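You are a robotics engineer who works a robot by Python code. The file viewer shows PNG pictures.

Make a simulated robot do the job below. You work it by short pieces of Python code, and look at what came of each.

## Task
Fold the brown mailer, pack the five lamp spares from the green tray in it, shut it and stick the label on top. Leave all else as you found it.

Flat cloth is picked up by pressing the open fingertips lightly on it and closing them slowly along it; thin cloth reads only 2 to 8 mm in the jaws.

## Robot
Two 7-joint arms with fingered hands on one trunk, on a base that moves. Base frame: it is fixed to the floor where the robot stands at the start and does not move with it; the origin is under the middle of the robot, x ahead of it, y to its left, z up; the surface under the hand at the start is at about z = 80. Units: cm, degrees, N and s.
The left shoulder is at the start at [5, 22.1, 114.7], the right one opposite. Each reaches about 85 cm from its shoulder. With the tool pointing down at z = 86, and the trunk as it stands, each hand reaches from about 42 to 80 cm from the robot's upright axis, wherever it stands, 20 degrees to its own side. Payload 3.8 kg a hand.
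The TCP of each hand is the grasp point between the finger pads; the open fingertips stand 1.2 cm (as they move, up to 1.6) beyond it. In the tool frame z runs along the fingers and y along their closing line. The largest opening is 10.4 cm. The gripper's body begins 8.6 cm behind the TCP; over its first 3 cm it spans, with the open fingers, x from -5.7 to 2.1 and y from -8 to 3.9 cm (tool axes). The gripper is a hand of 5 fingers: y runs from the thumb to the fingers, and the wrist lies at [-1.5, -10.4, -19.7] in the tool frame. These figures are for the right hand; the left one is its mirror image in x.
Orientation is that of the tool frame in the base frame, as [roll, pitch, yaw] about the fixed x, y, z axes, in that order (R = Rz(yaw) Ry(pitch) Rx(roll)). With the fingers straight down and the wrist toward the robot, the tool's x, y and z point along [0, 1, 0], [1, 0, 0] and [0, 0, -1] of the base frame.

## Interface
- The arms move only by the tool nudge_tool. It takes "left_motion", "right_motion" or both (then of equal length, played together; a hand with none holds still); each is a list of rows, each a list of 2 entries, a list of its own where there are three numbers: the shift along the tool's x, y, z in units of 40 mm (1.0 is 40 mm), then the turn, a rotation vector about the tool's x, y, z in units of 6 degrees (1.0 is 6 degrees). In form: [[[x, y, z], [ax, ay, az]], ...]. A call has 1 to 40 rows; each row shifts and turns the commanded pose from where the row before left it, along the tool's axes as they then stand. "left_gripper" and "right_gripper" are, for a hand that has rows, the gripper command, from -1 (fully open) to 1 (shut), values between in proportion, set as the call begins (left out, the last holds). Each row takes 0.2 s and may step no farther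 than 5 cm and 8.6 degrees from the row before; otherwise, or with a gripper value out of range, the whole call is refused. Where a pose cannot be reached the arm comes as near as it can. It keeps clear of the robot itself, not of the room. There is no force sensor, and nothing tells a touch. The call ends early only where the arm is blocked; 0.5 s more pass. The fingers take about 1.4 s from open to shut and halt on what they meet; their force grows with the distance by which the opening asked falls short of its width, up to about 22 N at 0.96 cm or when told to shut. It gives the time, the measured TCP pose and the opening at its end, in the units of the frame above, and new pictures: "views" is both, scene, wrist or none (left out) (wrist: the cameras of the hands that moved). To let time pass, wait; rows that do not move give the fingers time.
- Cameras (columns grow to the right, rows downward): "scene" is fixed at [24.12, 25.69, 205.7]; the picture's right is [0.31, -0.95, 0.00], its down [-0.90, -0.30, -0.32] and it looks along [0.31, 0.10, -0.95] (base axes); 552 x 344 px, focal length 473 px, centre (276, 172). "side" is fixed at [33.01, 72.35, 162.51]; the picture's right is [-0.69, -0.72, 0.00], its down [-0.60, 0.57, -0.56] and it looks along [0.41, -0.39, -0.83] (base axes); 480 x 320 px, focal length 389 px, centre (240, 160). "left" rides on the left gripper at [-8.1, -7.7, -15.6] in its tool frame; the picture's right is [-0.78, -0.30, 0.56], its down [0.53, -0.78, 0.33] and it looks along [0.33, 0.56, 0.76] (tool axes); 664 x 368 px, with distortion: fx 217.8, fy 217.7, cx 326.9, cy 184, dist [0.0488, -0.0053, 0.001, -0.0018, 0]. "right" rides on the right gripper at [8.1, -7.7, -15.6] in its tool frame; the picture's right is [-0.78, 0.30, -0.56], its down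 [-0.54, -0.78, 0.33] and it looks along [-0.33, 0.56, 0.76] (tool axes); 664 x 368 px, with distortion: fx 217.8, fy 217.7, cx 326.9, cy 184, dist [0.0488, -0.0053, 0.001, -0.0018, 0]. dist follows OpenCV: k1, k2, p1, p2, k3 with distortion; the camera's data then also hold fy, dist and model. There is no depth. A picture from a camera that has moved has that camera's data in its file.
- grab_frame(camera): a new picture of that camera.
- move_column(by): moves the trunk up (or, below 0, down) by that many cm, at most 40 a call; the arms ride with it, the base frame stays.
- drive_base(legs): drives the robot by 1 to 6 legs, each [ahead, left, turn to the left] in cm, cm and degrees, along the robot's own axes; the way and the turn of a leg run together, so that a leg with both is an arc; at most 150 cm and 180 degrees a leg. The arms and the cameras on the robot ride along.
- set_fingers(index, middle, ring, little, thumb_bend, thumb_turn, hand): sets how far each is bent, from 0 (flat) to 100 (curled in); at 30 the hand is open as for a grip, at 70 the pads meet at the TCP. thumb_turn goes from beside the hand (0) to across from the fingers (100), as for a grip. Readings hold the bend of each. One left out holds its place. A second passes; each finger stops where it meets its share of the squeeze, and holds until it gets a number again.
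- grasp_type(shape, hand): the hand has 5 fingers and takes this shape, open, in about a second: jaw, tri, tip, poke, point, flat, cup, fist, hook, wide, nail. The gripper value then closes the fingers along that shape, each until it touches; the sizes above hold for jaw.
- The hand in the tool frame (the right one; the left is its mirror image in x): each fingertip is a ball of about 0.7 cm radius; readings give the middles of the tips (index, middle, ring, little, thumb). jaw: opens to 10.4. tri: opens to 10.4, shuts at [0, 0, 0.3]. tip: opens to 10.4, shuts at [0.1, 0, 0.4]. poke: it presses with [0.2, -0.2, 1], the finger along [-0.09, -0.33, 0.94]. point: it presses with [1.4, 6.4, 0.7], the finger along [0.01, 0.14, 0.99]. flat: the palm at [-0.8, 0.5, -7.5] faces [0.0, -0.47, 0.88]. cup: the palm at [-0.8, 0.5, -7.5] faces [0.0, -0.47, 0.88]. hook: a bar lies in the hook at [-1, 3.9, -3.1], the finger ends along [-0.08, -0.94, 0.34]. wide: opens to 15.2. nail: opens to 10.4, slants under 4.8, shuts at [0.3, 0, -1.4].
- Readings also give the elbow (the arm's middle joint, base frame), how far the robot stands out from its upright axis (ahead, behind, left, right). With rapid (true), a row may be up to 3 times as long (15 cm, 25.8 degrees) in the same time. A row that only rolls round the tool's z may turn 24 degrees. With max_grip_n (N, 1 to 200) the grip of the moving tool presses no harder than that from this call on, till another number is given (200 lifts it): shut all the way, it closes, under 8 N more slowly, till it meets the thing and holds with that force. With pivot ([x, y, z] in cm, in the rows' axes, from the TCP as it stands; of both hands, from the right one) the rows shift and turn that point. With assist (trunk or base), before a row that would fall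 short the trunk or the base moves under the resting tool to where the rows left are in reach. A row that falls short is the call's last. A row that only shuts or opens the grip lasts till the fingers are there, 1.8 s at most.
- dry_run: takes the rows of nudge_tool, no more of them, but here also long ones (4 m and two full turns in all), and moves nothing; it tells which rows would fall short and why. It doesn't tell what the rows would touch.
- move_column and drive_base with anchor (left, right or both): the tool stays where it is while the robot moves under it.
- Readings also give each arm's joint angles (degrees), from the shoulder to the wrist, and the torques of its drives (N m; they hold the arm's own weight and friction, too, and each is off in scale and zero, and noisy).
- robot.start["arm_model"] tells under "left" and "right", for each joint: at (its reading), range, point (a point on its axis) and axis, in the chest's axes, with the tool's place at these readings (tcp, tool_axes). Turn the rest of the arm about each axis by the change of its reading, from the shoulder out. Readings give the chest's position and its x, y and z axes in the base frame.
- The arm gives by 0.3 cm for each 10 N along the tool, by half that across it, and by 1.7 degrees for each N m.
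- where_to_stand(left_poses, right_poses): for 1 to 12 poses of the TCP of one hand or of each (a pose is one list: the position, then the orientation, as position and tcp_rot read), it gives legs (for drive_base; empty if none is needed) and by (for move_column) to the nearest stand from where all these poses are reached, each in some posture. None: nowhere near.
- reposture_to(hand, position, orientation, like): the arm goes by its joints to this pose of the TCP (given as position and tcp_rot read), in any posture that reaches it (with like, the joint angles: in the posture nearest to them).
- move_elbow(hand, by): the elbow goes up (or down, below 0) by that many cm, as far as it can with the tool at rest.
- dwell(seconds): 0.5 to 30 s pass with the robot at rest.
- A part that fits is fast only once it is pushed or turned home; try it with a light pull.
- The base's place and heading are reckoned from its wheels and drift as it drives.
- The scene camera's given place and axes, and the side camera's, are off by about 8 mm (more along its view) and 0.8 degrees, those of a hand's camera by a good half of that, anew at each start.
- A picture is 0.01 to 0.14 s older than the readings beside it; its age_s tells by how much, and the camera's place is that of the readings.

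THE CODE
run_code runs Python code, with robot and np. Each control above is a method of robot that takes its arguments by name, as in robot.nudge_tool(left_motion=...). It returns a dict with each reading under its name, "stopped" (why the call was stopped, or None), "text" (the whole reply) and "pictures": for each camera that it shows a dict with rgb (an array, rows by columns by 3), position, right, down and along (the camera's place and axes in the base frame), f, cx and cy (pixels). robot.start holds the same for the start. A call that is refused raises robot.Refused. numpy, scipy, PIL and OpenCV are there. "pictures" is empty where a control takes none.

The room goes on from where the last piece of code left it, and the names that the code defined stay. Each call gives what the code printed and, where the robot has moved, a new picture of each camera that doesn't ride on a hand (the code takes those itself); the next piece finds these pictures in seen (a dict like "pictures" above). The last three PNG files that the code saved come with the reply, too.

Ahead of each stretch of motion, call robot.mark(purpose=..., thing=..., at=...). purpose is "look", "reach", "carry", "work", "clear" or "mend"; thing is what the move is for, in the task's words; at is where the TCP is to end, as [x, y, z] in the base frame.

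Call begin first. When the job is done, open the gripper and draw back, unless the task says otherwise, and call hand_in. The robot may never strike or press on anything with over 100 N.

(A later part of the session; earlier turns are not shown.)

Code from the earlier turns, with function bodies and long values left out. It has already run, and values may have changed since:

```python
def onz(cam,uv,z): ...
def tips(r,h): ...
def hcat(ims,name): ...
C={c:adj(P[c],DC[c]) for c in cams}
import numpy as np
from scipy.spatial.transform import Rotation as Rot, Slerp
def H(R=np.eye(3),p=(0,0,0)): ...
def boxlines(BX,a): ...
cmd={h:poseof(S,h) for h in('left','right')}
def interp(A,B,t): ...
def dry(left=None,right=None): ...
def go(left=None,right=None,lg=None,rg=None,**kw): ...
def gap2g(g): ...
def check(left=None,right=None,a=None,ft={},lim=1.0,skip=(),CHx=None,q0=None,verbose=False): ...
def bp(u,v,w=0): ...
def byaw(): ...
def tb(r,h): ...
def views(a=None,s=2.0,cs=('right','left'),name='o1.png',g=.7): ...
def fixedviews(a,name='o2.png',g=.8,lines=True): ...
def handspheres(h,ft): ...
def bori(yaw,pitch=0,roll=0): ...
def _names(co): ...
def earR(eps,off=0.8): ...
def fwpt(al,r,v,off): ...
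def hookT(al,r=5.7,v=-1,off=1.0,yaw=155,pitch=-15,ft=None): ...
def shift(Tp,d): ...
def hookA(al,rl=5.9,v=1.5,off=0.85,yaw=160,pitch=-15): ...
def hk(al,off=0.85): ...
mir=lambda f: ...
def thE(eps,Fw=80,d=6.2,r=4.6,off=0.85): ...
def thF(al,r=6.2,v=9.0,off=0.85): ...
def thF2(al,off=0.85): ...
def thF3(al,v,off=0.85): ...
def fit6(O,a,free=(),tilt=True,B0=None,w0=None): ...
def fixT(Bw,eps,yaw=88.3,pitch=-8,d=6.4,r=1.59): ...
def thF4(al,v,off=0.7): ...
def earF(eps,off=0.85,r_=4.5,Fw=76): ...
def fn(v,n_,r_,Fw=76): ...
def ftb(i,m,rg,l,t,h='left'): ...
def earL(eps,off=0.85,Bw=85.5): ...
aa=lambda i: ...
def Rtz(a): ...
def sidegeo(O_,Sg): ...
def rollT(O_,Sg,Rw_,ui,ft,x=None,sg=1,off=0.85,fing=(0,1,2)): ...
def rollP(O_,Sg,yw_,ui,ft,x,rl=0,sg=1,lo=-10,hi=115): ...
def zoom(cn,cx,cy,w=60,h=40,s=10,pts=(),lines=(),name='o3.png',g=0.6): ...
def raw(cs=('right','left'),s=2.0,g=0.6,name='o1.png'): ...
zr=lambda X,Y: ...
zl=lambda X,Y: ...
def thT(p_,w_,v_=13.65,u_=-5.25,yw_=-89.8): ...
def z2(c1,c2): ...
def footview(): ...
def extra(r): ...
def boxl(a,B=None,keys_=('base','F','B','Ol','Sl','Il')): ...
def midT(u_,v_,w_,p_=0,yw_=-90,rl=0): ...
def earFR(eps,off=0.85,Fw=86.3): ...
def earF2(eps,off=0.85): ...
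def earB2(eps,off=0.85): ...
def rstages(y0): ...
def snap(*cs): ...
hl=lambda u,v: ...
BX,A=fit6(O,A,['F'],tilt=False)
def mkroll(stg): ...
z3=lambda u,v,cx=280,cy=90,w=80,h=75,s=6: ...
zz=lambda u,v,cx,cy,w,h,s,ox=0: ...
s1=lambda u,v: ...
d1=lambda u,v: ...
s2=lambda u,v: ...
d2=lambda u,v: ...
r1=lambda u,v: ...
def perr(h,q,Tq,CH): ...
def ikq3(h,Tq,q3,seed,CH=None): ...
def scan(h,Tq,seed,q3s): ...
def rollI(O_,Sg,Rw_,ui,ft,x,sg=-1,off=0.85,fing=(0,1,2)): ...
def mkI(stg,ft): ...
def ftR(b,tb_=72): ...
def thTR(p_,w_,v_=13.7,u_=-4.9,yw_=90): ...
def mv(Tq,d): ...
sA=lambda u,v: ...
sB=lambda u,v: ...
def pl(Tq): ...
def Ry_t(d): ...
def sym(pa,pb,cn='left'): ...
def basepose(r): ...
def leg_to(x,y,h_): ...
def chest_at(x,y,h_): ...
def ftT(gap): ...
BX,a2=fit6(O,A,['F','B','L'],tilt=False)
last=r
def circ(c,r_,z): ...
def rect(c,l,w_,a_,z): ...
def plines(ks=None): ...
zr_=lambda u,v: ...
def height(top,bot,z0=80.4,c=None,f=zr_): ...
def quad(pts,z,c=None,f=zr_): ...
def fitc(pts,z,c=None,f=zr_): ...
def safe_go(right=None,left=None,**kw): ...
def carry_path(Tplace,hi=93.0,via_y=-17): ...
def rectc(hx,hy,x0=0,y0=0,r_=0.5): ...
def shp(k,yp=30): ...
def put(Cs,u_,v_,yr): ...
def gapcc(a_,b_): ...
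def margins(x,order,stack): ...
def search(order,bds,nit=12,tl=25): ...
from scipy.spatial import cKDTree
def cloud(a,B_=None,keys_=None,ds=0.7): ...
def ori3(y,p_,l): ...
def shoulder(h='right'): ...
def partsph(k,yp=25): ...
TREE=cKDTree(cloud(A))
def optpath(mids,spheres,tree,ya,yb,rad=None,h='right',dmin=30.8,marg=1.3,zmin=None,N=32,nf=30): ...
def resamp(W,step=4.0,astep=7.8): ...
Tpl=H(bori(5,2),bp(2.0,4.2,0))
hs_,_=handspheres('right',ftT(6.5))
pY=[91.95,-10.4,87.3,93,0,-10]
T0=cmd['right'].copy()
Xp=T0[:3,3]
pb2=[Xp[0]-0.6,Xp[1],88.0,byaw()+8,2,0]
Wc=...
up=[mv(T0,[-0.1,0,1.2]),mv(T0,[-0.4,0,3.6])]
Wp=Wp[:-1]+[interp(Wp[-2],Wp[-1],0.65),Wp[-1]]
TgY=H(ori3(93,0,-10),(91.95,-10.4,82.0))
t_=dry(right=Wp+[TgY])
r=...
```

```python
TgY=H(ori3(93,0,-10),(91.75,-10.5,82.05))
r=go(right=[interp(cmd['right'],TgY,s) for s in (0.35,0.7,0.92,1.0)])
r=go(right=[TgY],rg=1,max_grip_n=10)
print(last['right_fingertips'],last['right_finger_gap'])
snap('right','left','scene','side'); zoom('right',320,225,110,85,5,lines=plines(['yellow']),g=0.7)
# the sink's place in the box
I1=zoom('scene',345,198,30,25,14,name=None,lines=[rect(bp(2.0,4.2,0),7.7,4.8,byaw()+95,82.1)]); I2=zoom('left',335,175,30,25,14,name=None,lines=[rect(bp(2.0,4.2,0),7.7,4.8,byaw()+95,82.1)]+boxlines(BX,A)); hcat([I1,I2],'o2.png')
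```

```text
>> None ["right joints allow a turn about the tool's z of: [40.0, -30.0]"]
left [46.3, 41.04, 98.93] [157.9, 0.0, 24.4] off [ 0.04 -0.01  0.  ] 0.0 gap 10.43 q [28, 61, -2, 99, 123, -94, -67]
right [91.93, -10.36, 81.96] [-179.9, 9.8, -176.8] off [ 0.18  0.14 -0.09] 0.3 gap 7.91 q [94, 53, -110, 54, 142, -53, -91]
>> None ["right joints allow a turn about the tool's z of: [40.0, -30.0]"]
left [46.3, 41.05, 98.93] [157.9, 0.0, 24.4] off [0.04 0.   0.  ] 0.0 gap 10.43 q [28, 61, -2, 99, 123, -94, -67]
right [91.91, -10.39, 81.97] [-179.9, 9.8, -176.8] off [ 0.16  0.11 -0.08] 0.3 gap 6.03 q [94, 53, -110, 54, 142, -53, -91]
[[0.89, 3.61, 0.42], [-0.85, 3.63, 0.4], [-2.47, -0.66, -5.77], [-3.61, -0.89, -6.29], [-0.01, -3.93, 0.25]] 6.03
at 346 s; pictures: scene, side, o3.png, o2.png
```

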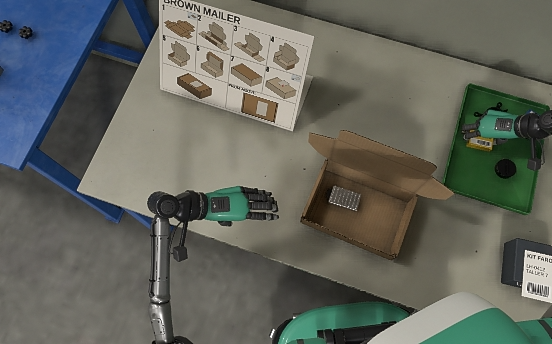

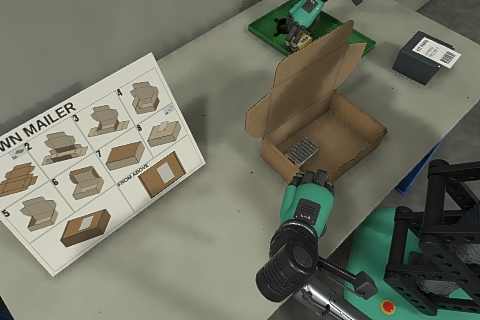

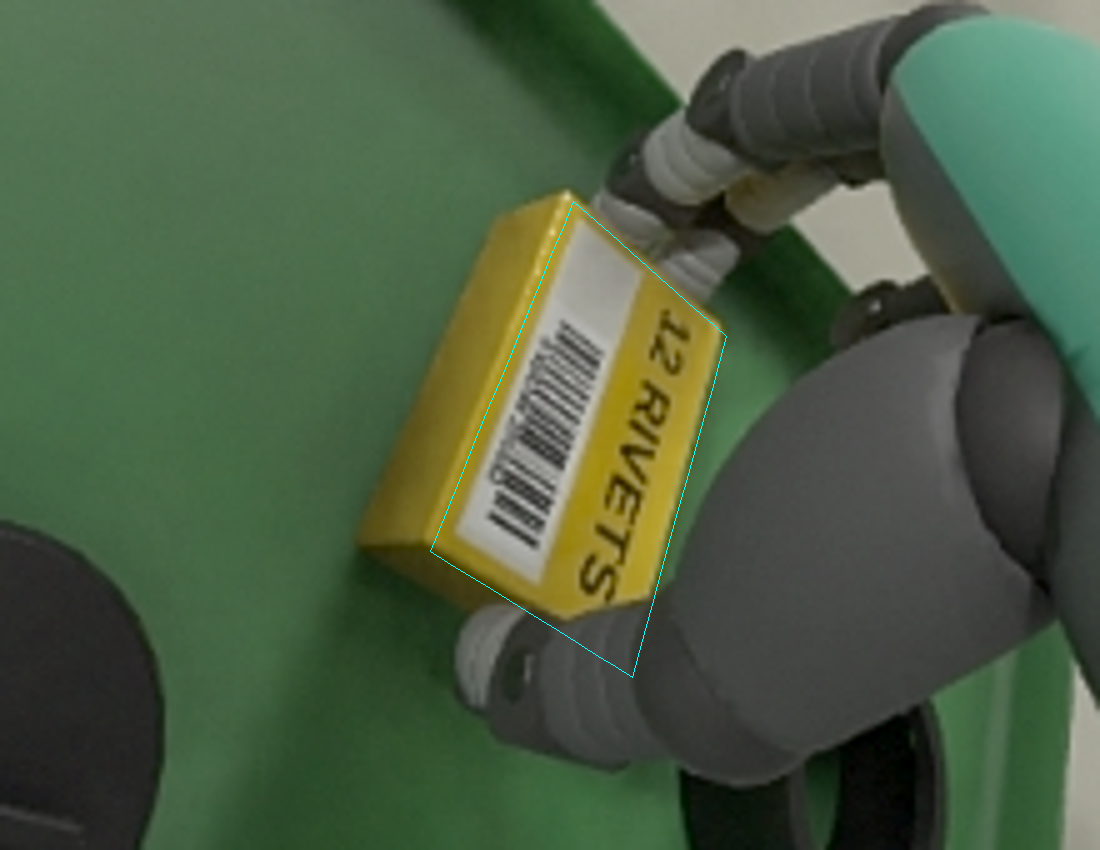

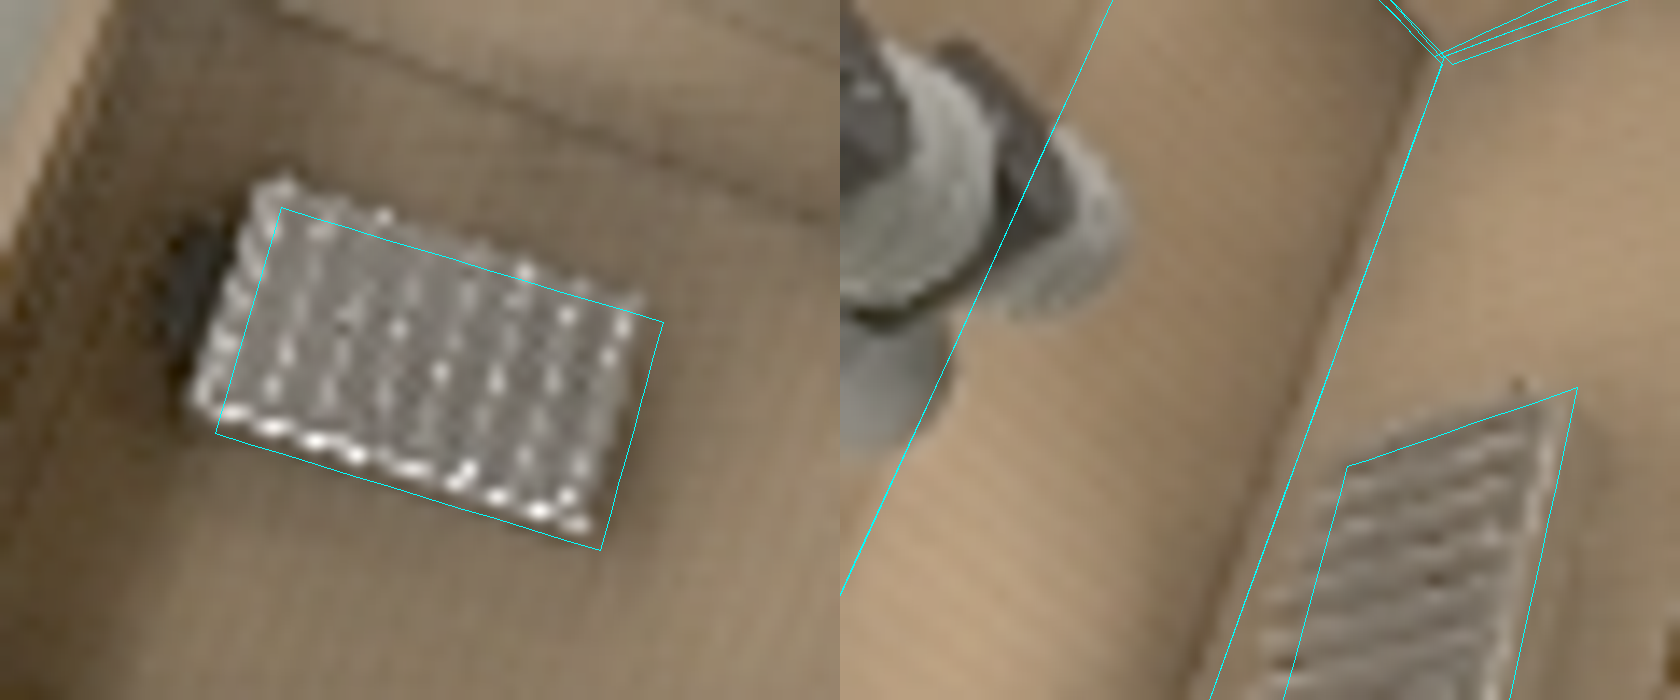

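```python
BX[:3,3]+=BX[:3,:3]@[0.25,0,0]; A['F']=85.5; A['L']=6.5
TREE=cKDTree(cloud(A))
hs_,_=handspheres('right',np.array(last['right_fingertips']))
SPH=np.vstack([hs_,[[x,y,0.7,1.0] for x in (-1.3,1.3) for y in (-2.3,0,2.3)]])
T0=cmd['right'].copy()
Xp=bp(2.05,4.3,0); TplY=H(ori3(byaw()+95,0,-10),(Xp[0],Xp[1],83.85))
pa=[91.5,-10.5,85.5,93,0,-10]; pb=[Xp[0]-0.4,Xp[1]-0.3,88.0,byaw()+95,0,-10]
Wc=optpath([[77,-11,89.5,93,6,-5],[62.5,-7,91,92,14,3],[58,1,91,93,12,5],[59.5,12,92,92,3,0]],SPH,TREE,pa,pb,zmin=83.5,marg=1.5)
up=[mv(T0,[0,0,1.0]),mv(T0,[-0.1,0,3.0])]
Wp=up+resamp([up[-1]]+Wc[1:],4.3); Wp=Wp[:-1]+[interp(Wp[-2],Wp[-1],0.65),Wp[-1]]
print(len(Wp)); t_=dry(right=Wp+[TplY]); print(t_[:300])
check(right=Wp+[TplY],a=A,ft={'right':ftT(7.4)},lim=1.6,skip=('items','base','table','tray'))
if t_.startswith('every'):
    robot.mark(purpose='carry',thing='yellow box (lamp spare)',at=list(np.round(TplY[:3,3],1)))
    r=go(right=Wp)
    snap('right','left','scene','side'); views(A)
    zoom('right',320,225,110,85,6,lines=[rect(bp(2.05,4.3,0),7.7,4.8,byaw()+95,82.3)],g=0.7)
```

```text
viol wrist 0.01 clear 0.06
[[77.0, -10.0, 88.0, 96.0, 6.0, -7.0], [64.0, -7.0, 90.0, 100.0, 11.0, -4.0], [59.0, 0.0, 91.0, 104.0, 12.0, -1.0], [59.0, 11.0, 91.0, 98.0, 7.0, -5.0]]
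17
every row is in reach
right fingertips at the last pose, as now bent (base frame): [[62.5, 25.0, 83.3], [64.2, 25.1, 83.5], [64.9, 20.7, 89.8], [65.8, 20.5, 90.6], [63.5, 17.5, 83.5]]
rows 18 ik err {'left': np.float64(0.0), 'right': np.float64(0.0)} end q {'left': [28, 64, -4, 99, 125, -92, -68], 'right': [94, 32, -103, 105, 63, -41, 15]}
  r Dr/middle 1.03@7; r L/wrist 1.22@17; r T/wrist 1.23@17; r Sl/middle 1.23@17; r Il/middle 1.23@17; r Dr/little 1.43@9; r Dr/palm 1.54@10
>> None ["right joints allow a turn about the tool's z of: [160.0, -170.0]"]
left [46.29, 41.06, 98.92] [157.9, 0.0, 24.4] off [ 0.03  0.01 -0.01] 0.0 gap 10.43 q [28, 61, -2, 99, 123, -94, -67]
right [63.04, 21.25, 88.02] [-179.9, 9.8, -179.0] off [0.23 0.23 0.02] 0.2 gap 5.86 q [111, 30, -115, 107, 73, -35, 19]
at 351 s; pictures: scene, side, o1.png, o3.png
```

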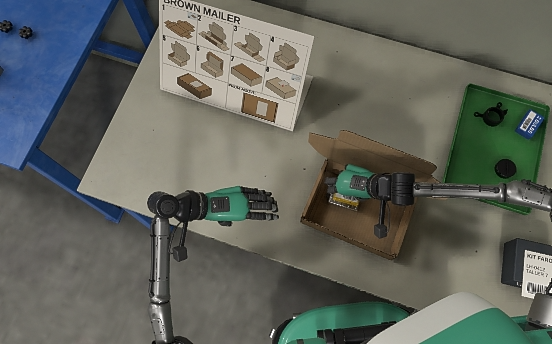

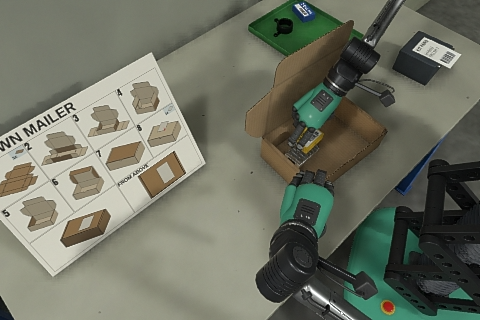

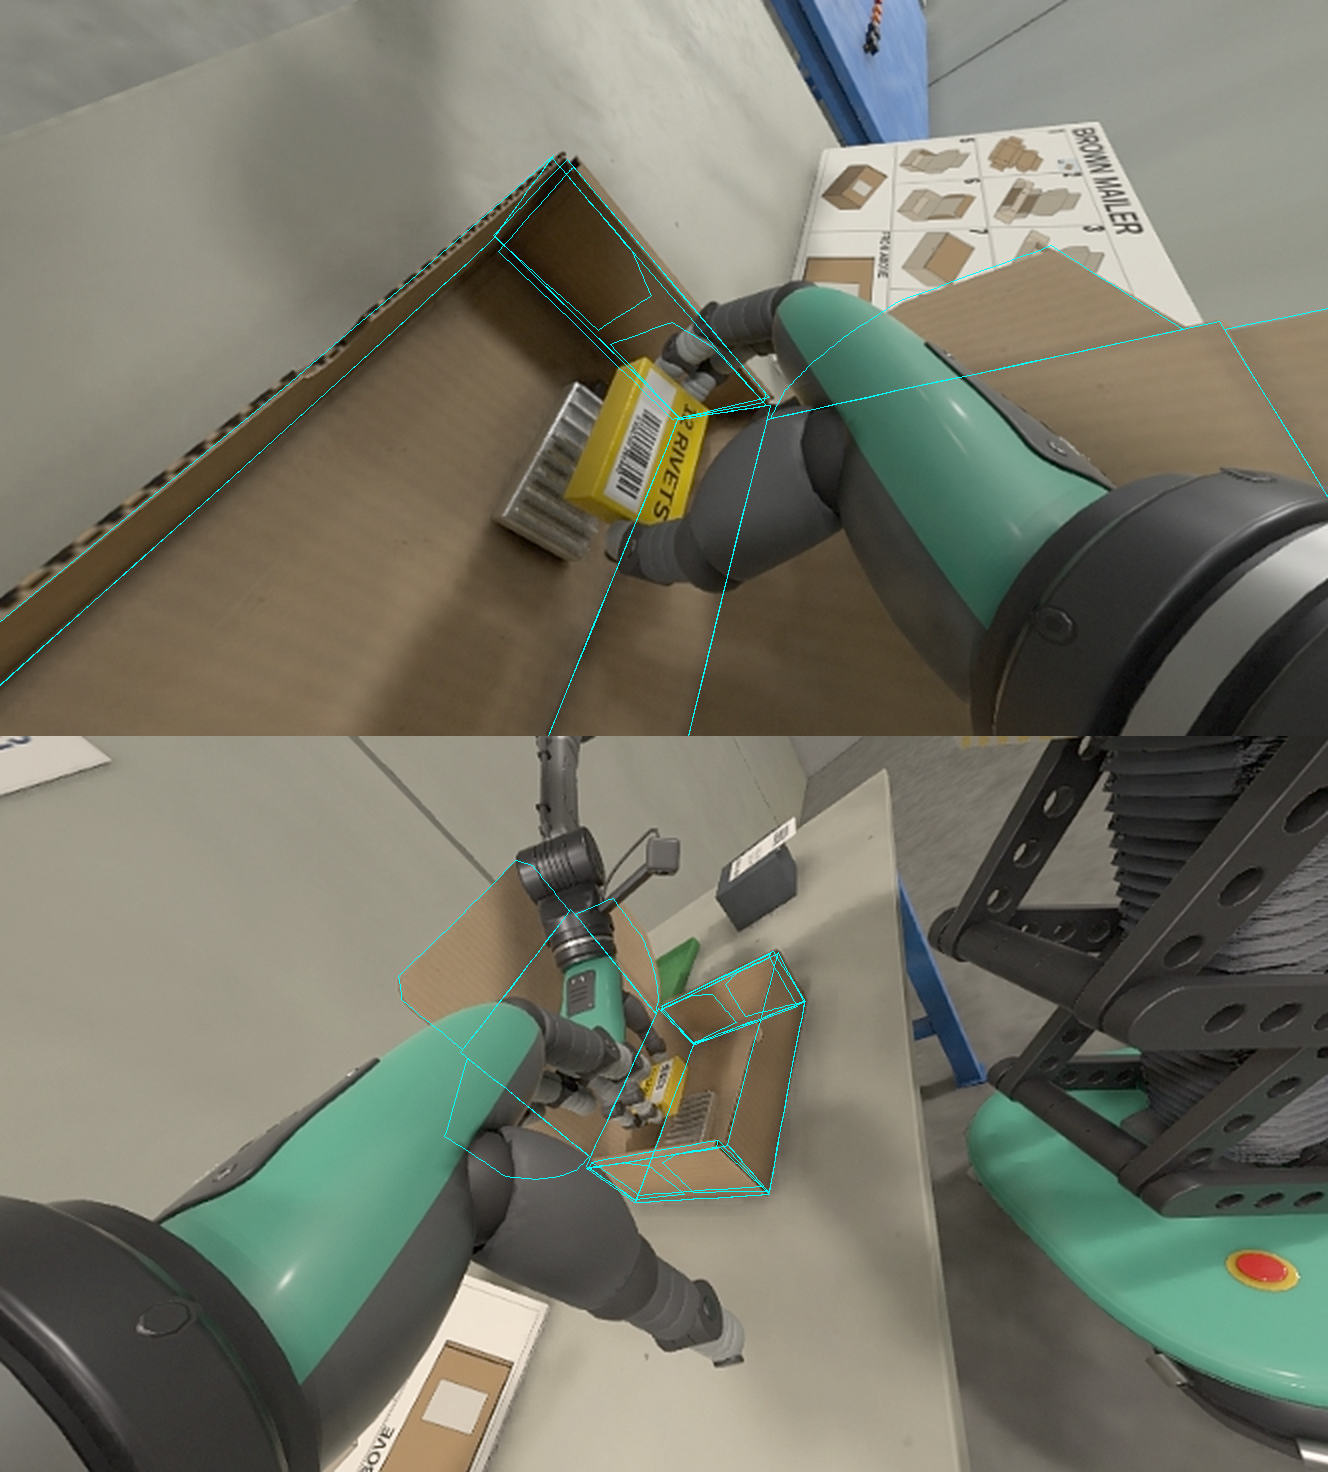

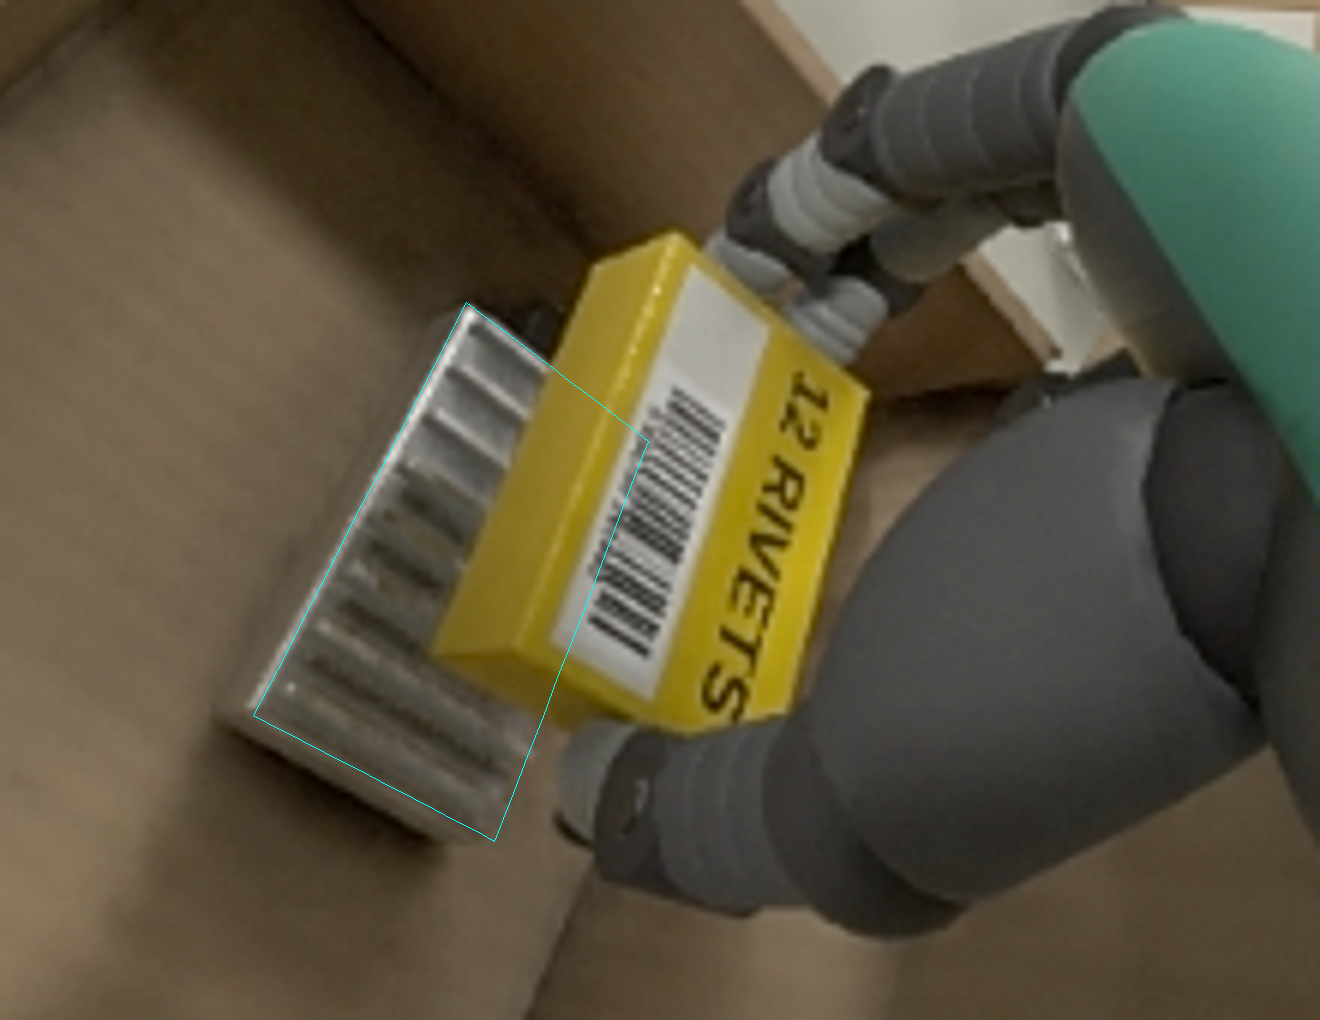

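```python
TplY[2,3]=83.9; TplY[:2,3]+=[-0.15,-0.15]
r=go(right=[interp(cmd['right'],TplY,s) for s in (0.4,0.75,0.93,1.0)])
robot.mark(purpose='clear',thing='yellow box (lamp spare)',at=list(np.round(mv(TplY,[0,0,6])[:3,3],1)))
r=go(right=[TplY],rg=gap2g(7.5))
snap('right','left'); raw()
```

```text
>> None ["right joints allow a turn about the tool's z of: [160.0, 0.0]"]
left [46.3, 41.05, 98.91] [157.9, 0.0, 24.4] off [ 0.04  0.   -0.02] 0.0 gap 10.43 q [28, 61, -3, 98, 122, -94, -67]
right [63.32, 21.22, 83.9] [-179.9, 9.8, -179.0] off [0.26 0.05 0.  ] 0.2 gap 5.86 q [106, 28, -118, 104, 66, -32, 22]
>> None ["right joints allow a turn about the tool's z of: [160.0, 0.0]"]
left [46.29, 41.06, 98.92] [157.9, 0.0, 24.4] off [ 0.03  0.01 -0.01] 0.0 gap 10.43 q [28, 61, -3, 99, 122, -94, -67]
right [63.3, 21.21, 83.89] [-179.9, 9.8, -179.0] off [ 0.24  0.04 -0.01] 0.2 gap 7.48 q [106, 28, -118, 104, 66, -32, 22]
at 354 s; pictures: scene, side, o1.png
```

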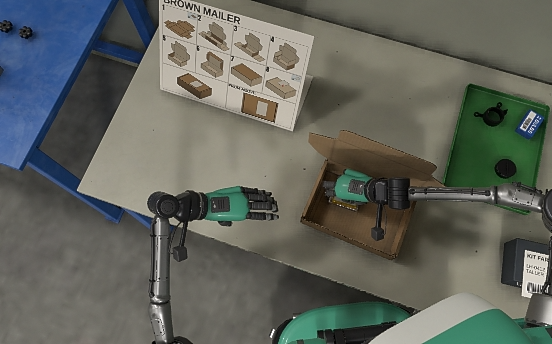

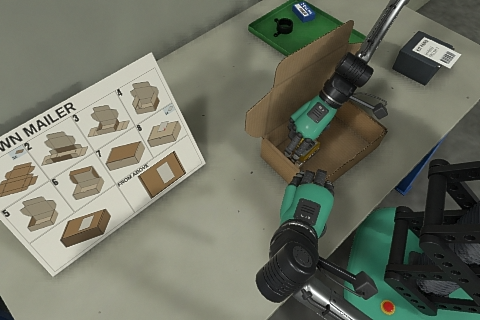

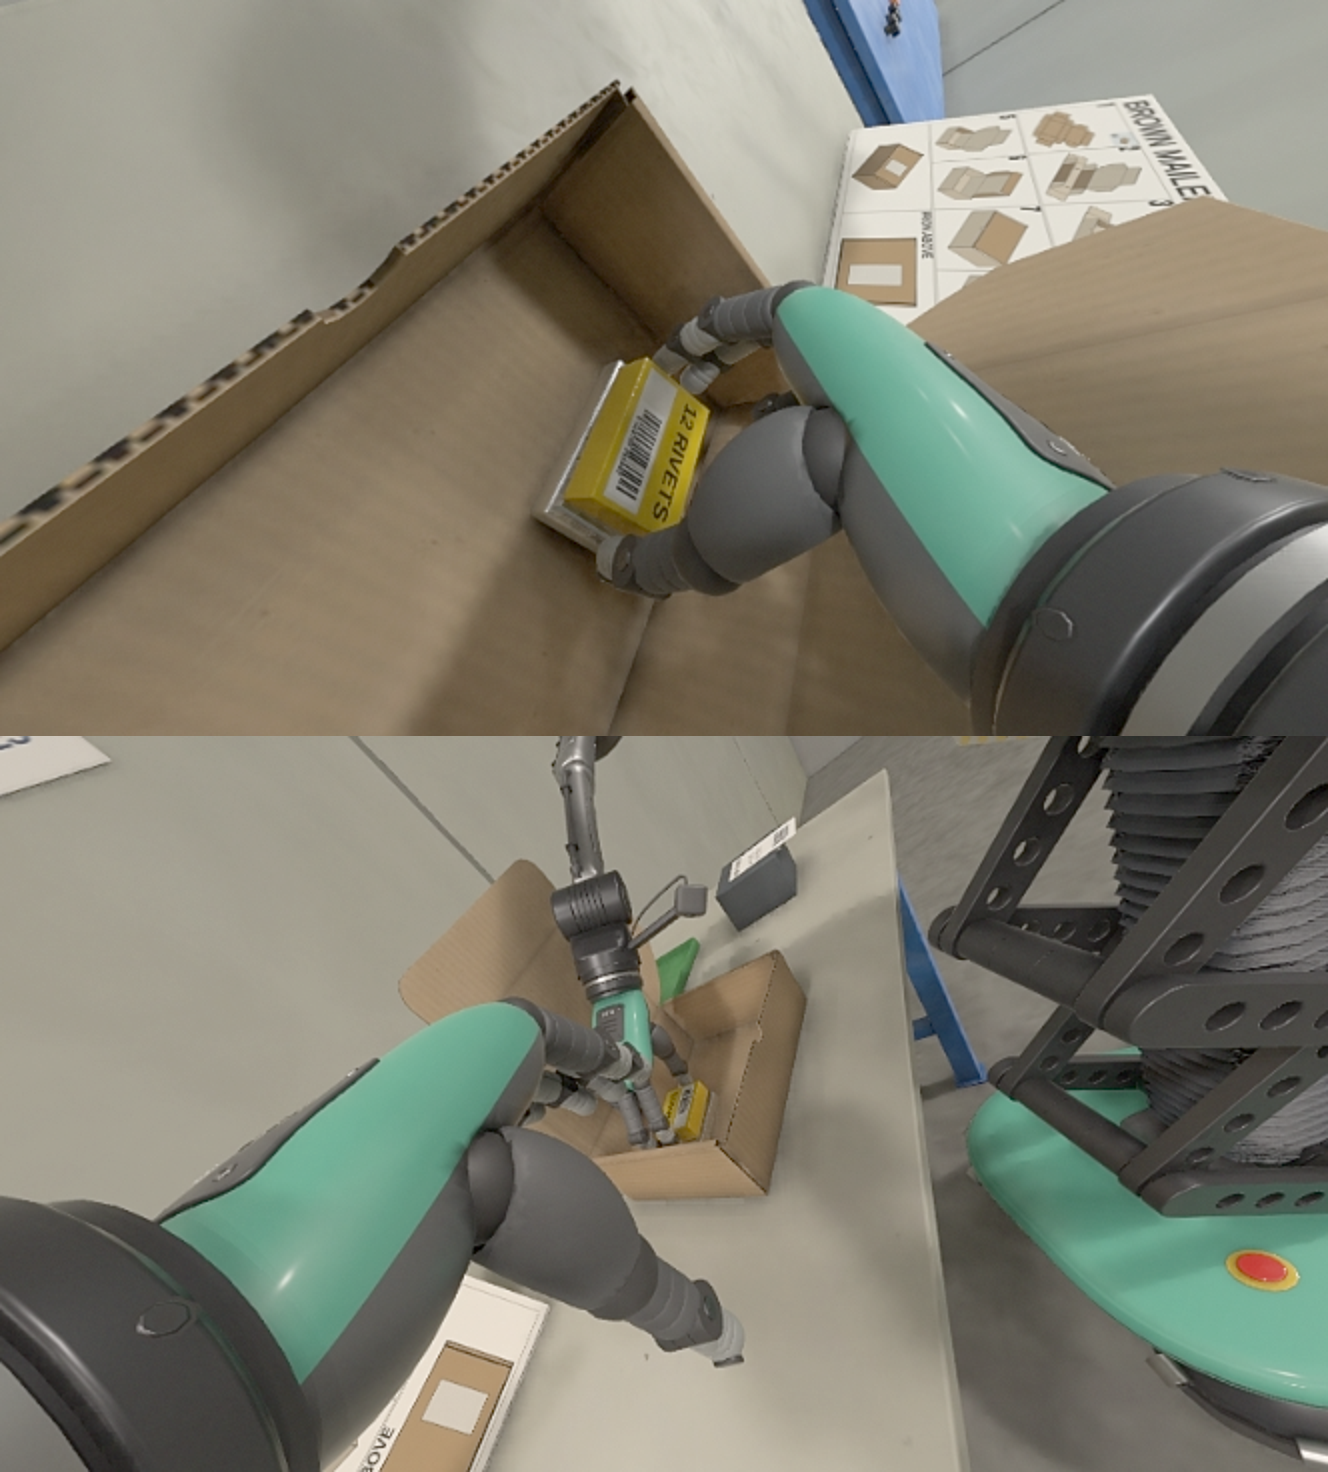

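```python
hs_,_=handspheres('right',ftT(8.0))
T0=cmd['right'].copy(); Xp=T0[:3,3]
pB=[101.1,-22.7,87.3,-20,3,0]
pb2=[Xp[0]-0.5,Xp[1]-0.3,88.3,byaw()+95,0,-10]
Wc=optpath([[59,10,91.5,98,7,-5],[59,-2,91,103,12,-1],[68,-11,90.5,90,10,0],[84,-19,90.5,40,5,0]],hs_,TREE,pb2,pB,zmin=84.8,marg=1.5)
up=[mv(T0,[0,0,1.2]),mv(T0,[-0.2,0,3.4])]
Wp=up+resamp([up[-1]]+Wc[1:],4.4,8.1); Wp=Wp[:-1]+[interp(Wp[-2],Wp[-1],0.65),Wp[-1]]
TgB=H(ori3(-20,3,0),(101.1,-22.7,82.25))
print(len(Wp)); t_=dry(right=Wp+[TgB]); print(t_[:300])
check(right=Wp,a=A,ft={'right':ftT(8)},lim=1.6,skip=('items','base','table','tray'))
if t_.startswith('every'):
    r=go(right=Wp[:9])
    robot.mark(purpose='reach',thing='blue box (lamp spare)',at=list(np.round(TgB[:3,3],1)))
    r=go(right=Wp[9:],rg=gap2g(9.2))
    snap('right','left','scene','side'); zoom('right',320,225,110,85,6,lines=plines(['ring','blue','cap']),pts=tips(last,'right')[[0,1,4]],g=0.7); fixedviews(A)
```

```text
viol wrist 0.00 clear 0.01
[[59.0, 10.0, 91.0, 99.0, 7.0, -4.0], [59.0, -2.0, 90.0, 99.0, 12.0, 3.0], [68.0, -11.0, 90.0, 70.0, 10.0, 1.0], [84.0, -18.0, 90.0, 28.0, 6.0, 0.0]]
24
every row is in reach
right fingertips at the last pose, as now bent (base frame): [[105.7, -23.3, 82.0], [105.1, -25.0, 82.0], [99.5, -24.7, 87.7], [98.9, -25.7, 88.6], [97.0, -21.1, 81.6]]
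rows 24 ik err {'left': np.float64(0.0), 'right': np.float64(0.0)} end q {'left': [27, 64, -4, 99, 125, -92, -69], 'right': [91, 58, -94, 62, 56, -56, 64]}
  r T/wrist 1.29@0; r Dr/little 1.32@7; r L/wrist 1.35@0; r Sr/thumb_tip 1.36@4; r Ir/thumb_tip 1.36@4; r Or/thumb_tip 1.48@4; r Dr/palm 1.51@7; r Sl/middle 1.59@0; r Il/middle 1.59@0
>> None ["right joints allow a turn about the tool's z of: [30.0, -170.0]"]
left [46.36, 41.13, 98.98] [157.9, -0.1, 24.4] off [0.1  0.08 0.05] 0.1 gap 10.43 q [28, 61, -2, 99, 123, -94, -67]
right [62.18, -6.24, 90.43] [167.5, -2.8, -179.7] off [ 0.37 -0.07  0.13] 0.4 gap 7.42 q [109, 98, -114, 132, 117, -43, -48]
>> None ["right joints allow a turn about the tool's z of: [50.0, -70.0]"]
left [46.27, 40.99, 98.99] [157.9, 0.0, 24.4] off [ 0.01 -0.06  0.06] 0.0 gap 10.43 q [28, 61, -3, 99, 123, -94, -67]
right [101.41, -22.73, 87.0] [177.2, -0.2, 70.0] off [ 0.31 -0.03 -0.3 ] 0.3 gap 9.13 q [101, 56, -111, 60, 64, -52, 65]
at 359 s; pictures: scene, side, o3.png, o2.png
```

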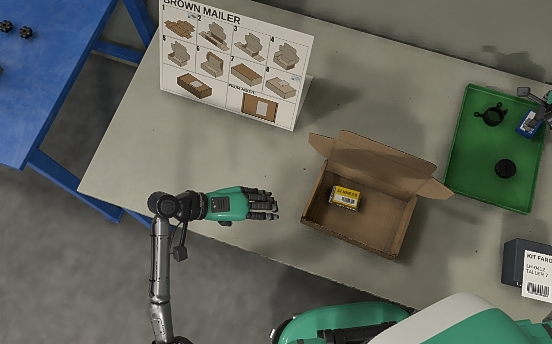

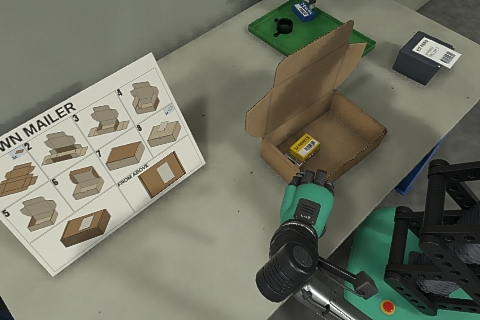

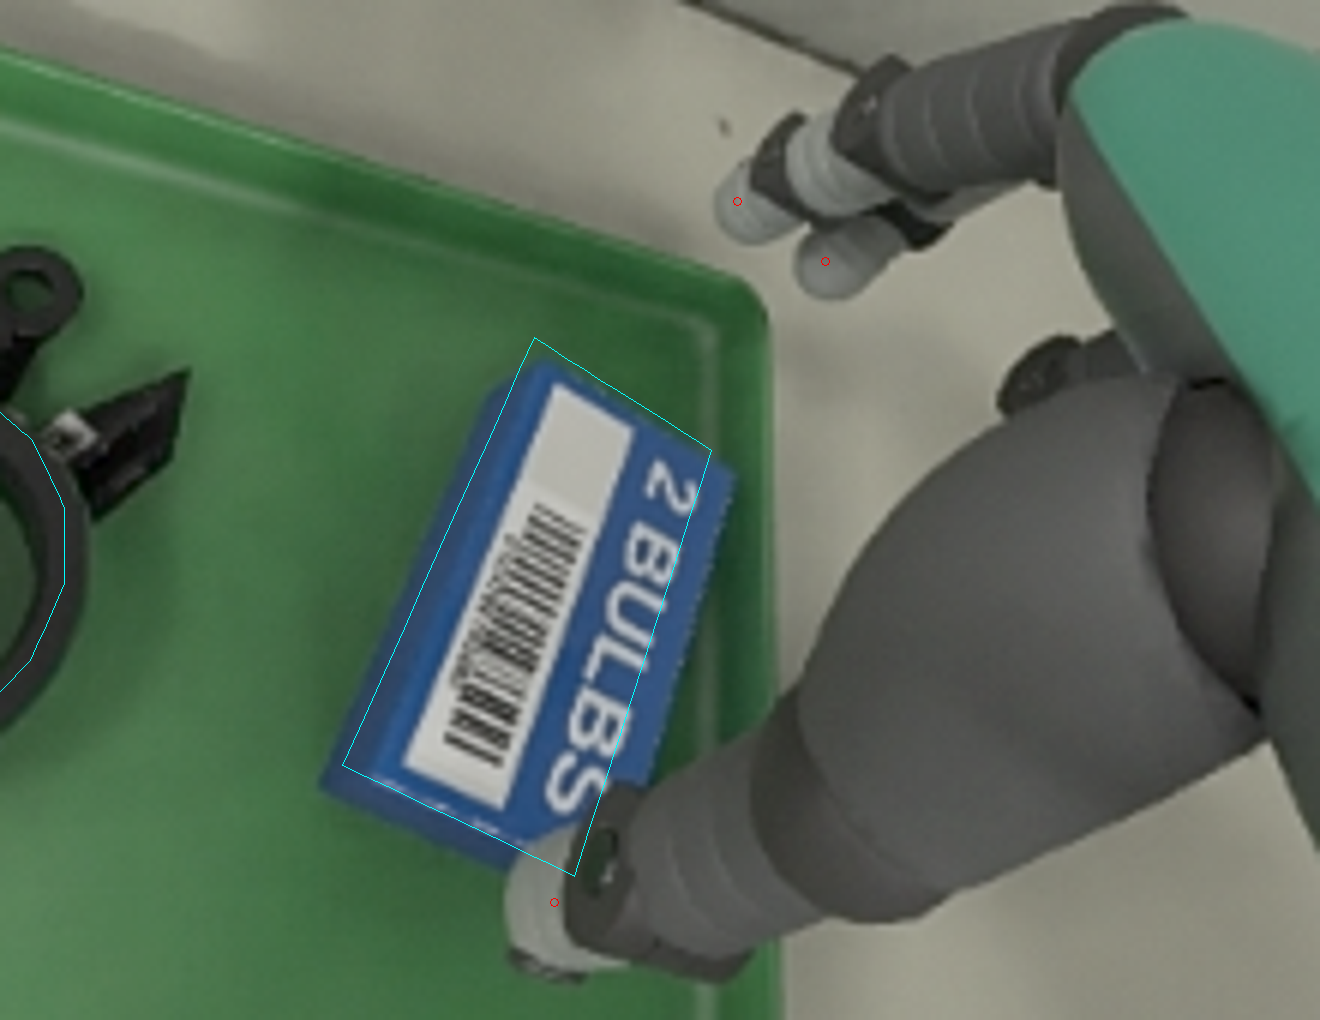

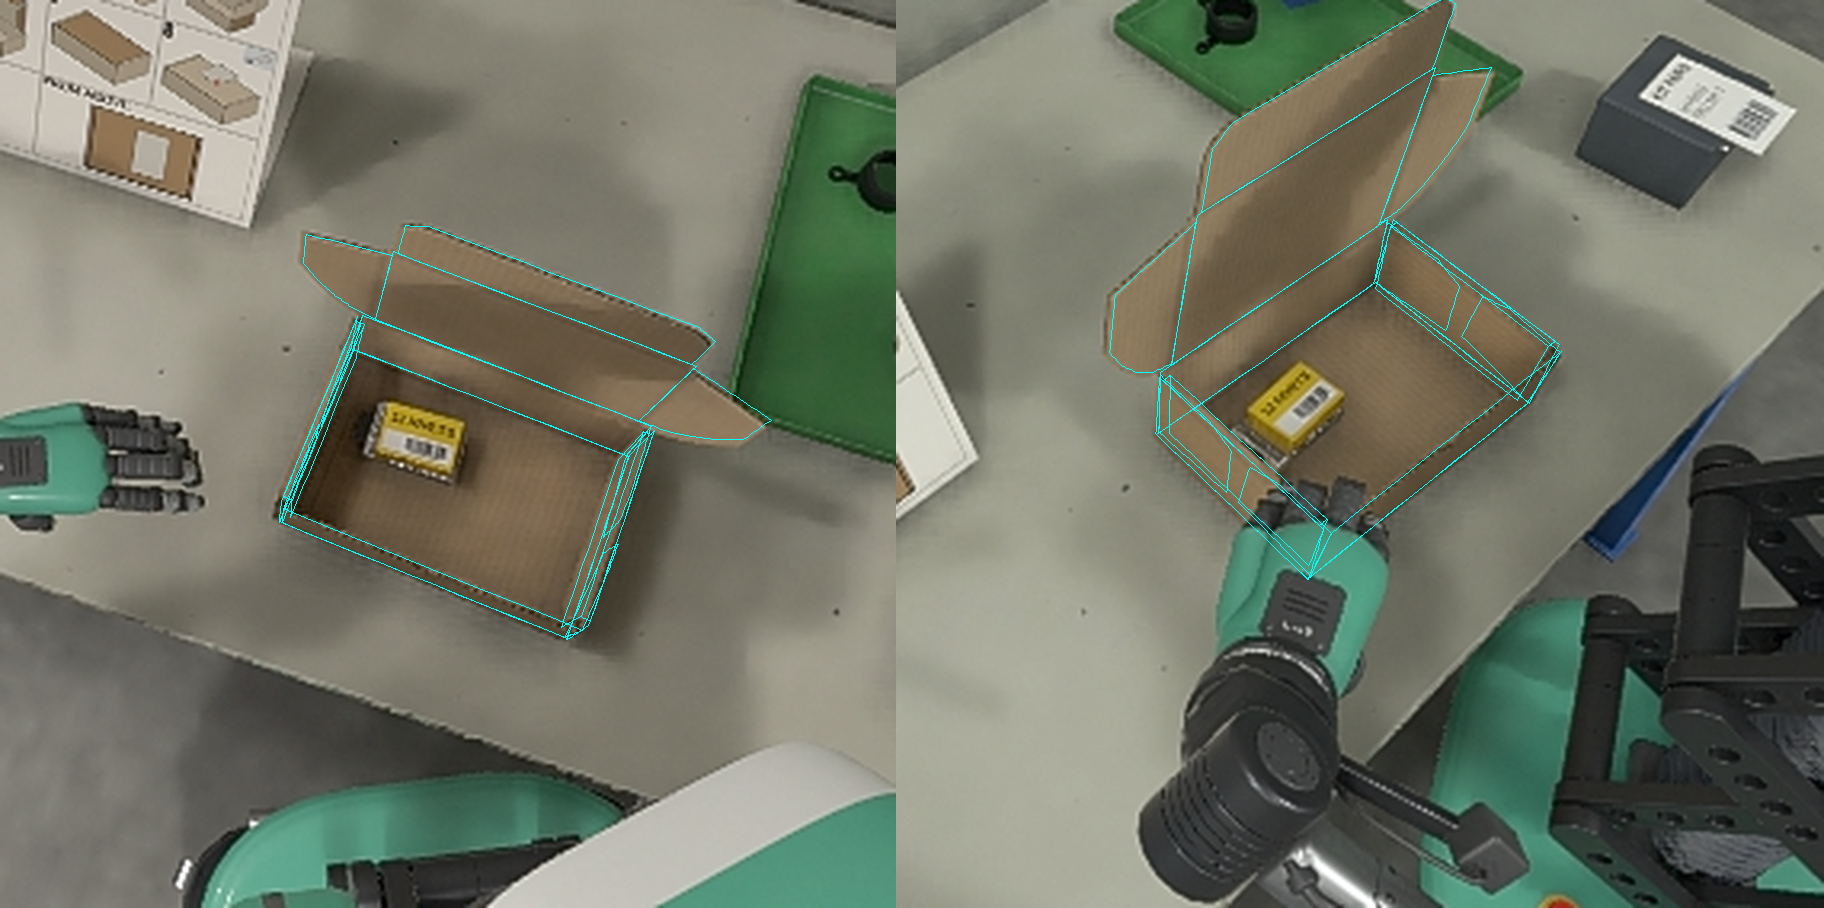

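```python
z6=lambda u,v:(210+u/6-0.5,140+v/6-0.5)
cR=C['right']
print(height((378,775),(317,787),f=z6),height((540,362),(490,390),f=z6))
for z in (82.7,83.0):
    Q=np.array([onz(cR,z6(*p_),z) for p_ in ((540,362),(737,475),(378,775),(648,775))]); print(z,np.round(Q,2).tolist())
print('floor edge',[np.round(onz(cR,z6(*p_),80.5),1).tolist() for p_ in ((400,235),(690,325),(712,450),(712,990))])
print('rim',[np.round(onz(cR,z6(*p_),82.0),1).tolist() for p_ in ((400,178),(720,275),(768,350),(778,690))])
print('ring lug',onz(cR,z6(28,292),80.9),'spur',onz(cR,z6(190,372),81.5))
```

```text
(array([ 98.1 , -19.94,  80.4 ]), np.float64(82.85), np.float64(0.03)) (array([105.22, -22.38,  80.4 ]), np.float64(82.3), np.float64(0.08))
82.7 [[104.99, -22.23, 82.7], [103.63, -26.53, 82.7], [98.08, -20.0, 82.7], [98.26, -24.61, 82.7]]
83.0 [[104.85, -22.08, 83.0], [103.52, -26.31, 83.0], [98.05, -19.88, 83.0], [98.23, -24.42, 83.0]]
floor edge [[107.9, -20.2, 80.5], [107.7, -27.0, 80.5], [104.9, -27.5, 80.5], [95.1, -27.4, 80.5]]
rim [[108.2, -19.6, 82.0], [108.2, -26.7, 82.0], [106.8, -27.9, 82.0], [99.9, -27.9, 82.0]]
ring lug [105.01 -14.29  80.9 ] spur [104.  -16.7  81.5]
at 359 s; pictures: none, as the robot has not moved
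```

```python
TgB=H(ori3(-18.5,3,0),(100.65,-23.0,82.45))
r=go(right=[interp(cmd['right'],TgB,s) for s in (0.35,0.7,0.92,1.0)])
r=go(right=[TgB],rg=1,max_grip_n=10)
print(last['right_fingertips'],last['right_finger_gap'])
snap('right'); zoom('right',320,225,110,85,5,g=0.7)
```

```text
>> None ["right joints allow a turn about the tool's z of: [50.0, -30.0]"]
left [46.27, 40.99, 98.98] [157.9, 0.0, 24.4] off [ 0.01 -0.06  0.05] 0.0 gap 10.43 q [28, 61, -3, 99, 123, -94, -67]
right [100.98, -22.89, 82.28] [177.4, 0.1, 71.6] off [ 0.33  0.11 -0.17] 0.4 gap 9.13 q [95, 55, -111, 58, 62, -46, 67]
>> None ["right joints allow a turn about the tool's z of: [50.0, -30.0]"]
left [46.27, 40.99, 98.99] [157.9, 0.0, 24.4] off [ 0.01 -0.06  0.06] 0.0 gap 10.43 q [28, 61, -3, 99, 123, -94, -67]
right [100.98, -22.92, 82.32] [177.4, 0.1, 71.6] off [ 0.33  0.08 -0.13] 0.4 gap 7.22 q [95, 55, -111, 59, 62, -46, 67]
[[0.94, 4.43, 0.43], [-0.88, 4.4, 0.39], [-2.51, -0.8, -5.64], [-3.57, -0.78, -6.23], [-0.02, -4.31, 0.3]] 7.22
at 362 s; pictures: scene, side, o3.png
```

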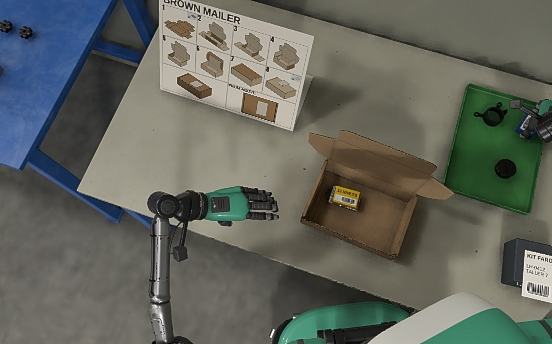

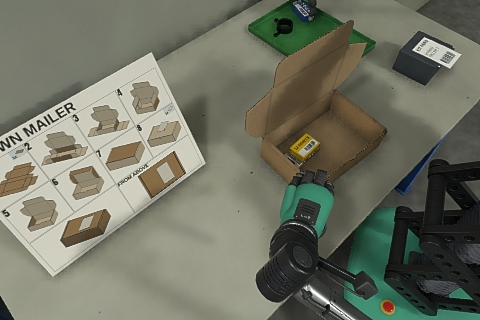

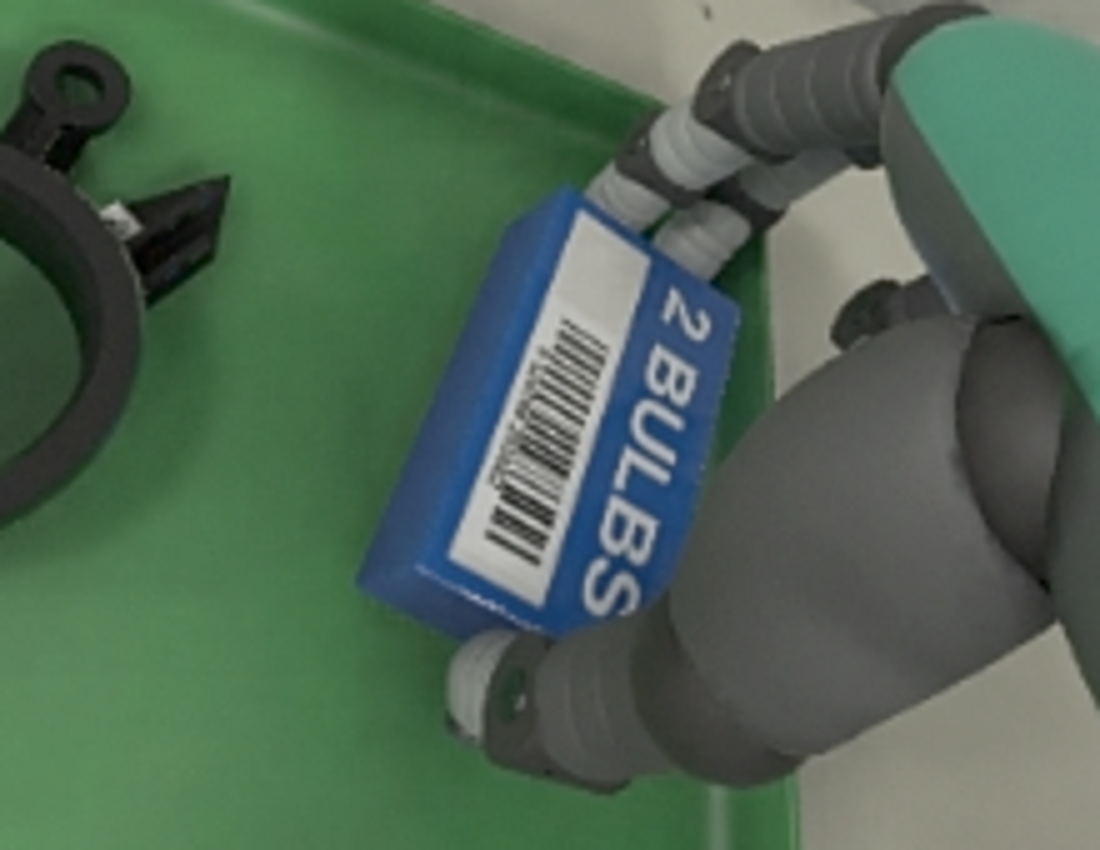

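```python
hs_,_=handspheres('right',np.array(last['right_fingertips']))
SPH=np.vstack([hs_,[[x,y,0.9,1.1] for x in (-1.2,1.2) for y in (-2.7,0,2.7)]])
T0=cmd['right'].copy()
Xp=bp(-4.1,4.5,0); TplB=H(ori3(byaw()+90,3,0),(Xp[0],Xp[1],82.2))
pa=[100.3,-22.8,86,-18.5,3,0]; pb=[Xp[0],Xp[1]-0.4,88.3,byaw()+90,3,0]
Wc=optpath([[84,-18,90,28,6,0],[68,-11,90.5,70,10,0],[59,-2,91,99,12,2],[57,10,92,95,7,0]],SPH,TREE,pa,pb,zmin=83.8,marg=1.5)
up=[mv(T0,[0,0,1.0]),mv(T0,[-0.1,0,3.0])]
Wp=up+resamp([up[-1]]+Wc[1:],4.3,8); Wp=Wp[:-1]+[interp(Wp[-2],Wp[-1],0.65),Wp[-1]]
print(len(Wp)); t_=dry(right=Wp+[interp(Wp[-1],TplB,0.5),TplB]); print(t_[:300])
check(right=Wp+[TplB],a=A,ft={'right':ftT(8.5)},lim=1.6,skip=('items','base','table','tray'))
if t_.startswith('every'):
    robot.mark(purpose='carry',thing='blue box (lamp spare)',at=list(np.round(TplB[:3,3],1)))
    r=go(right=Wp)
    snap('right','left','scene','side'); views(A)
    zoom('right',320,225,130,95,5,lines=[rect(bp(-4.1,4.5,0),7.4,4.4,byaw()+90,80.3)]+boxlines(BX,A),g=0.7)
```

```text
viol wrist 0.01 clear 0.01
[[84.0, -17.0, 88.0, 23.0, 7.0, 3.0], [68.0, -11.0, 90.0, 62.0, 11.0, 7.0], [58.0, -2.0, 91.0, 91.0, 14.0, 11.0], [57.0, 10.0, 92.0, 94.0, 9.0, 7.0]]
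23
every row is in reach
right fingertips at the last pose, as now bent (base frame): [[56.7, 26.5, 82.0], [58.5, 26.4, 82.0], [59.7, 20.9, 87.7], [60.8, 20.7, 88.3], [57.0, 17.8, 81.6]]
rows 24 ik err {'left': np.float64(0.0), 'right': np.float64(0.0)} end q {'left': [28, 64, -4, 99, 125, -92, -68], 'right': [92, 32, -106, 110, 57, -37, 32]}
  r Il/middle 1.00@23; r Dr/little 1.37@15; r Dr/palm 1.40@15; r Fl/middle 1.41@23; r Dr/middle 1.43@13; r Sl/middle 1.44@23
>> None ["right joints allow a turn about the tool's z of: [150.0, 0.0]"]
left [46.27, 41.01, 98.95] [157.9, 0.0, 24.4] off [ 0.01 -0.04  0.02] 0.0 gap 10.43 q [28, 61, -3, 98, 122, -94, -67]
right [57.29, 21.63, 88.35] [177.0, -0.4, 176.2] off [0.2  0.08 0.05] 0.5 gap 6.86 q [114, 28, -120, 113, 71, -28, 37]
at 367 s; pictures: scene, side, o1.png, o3.png
```

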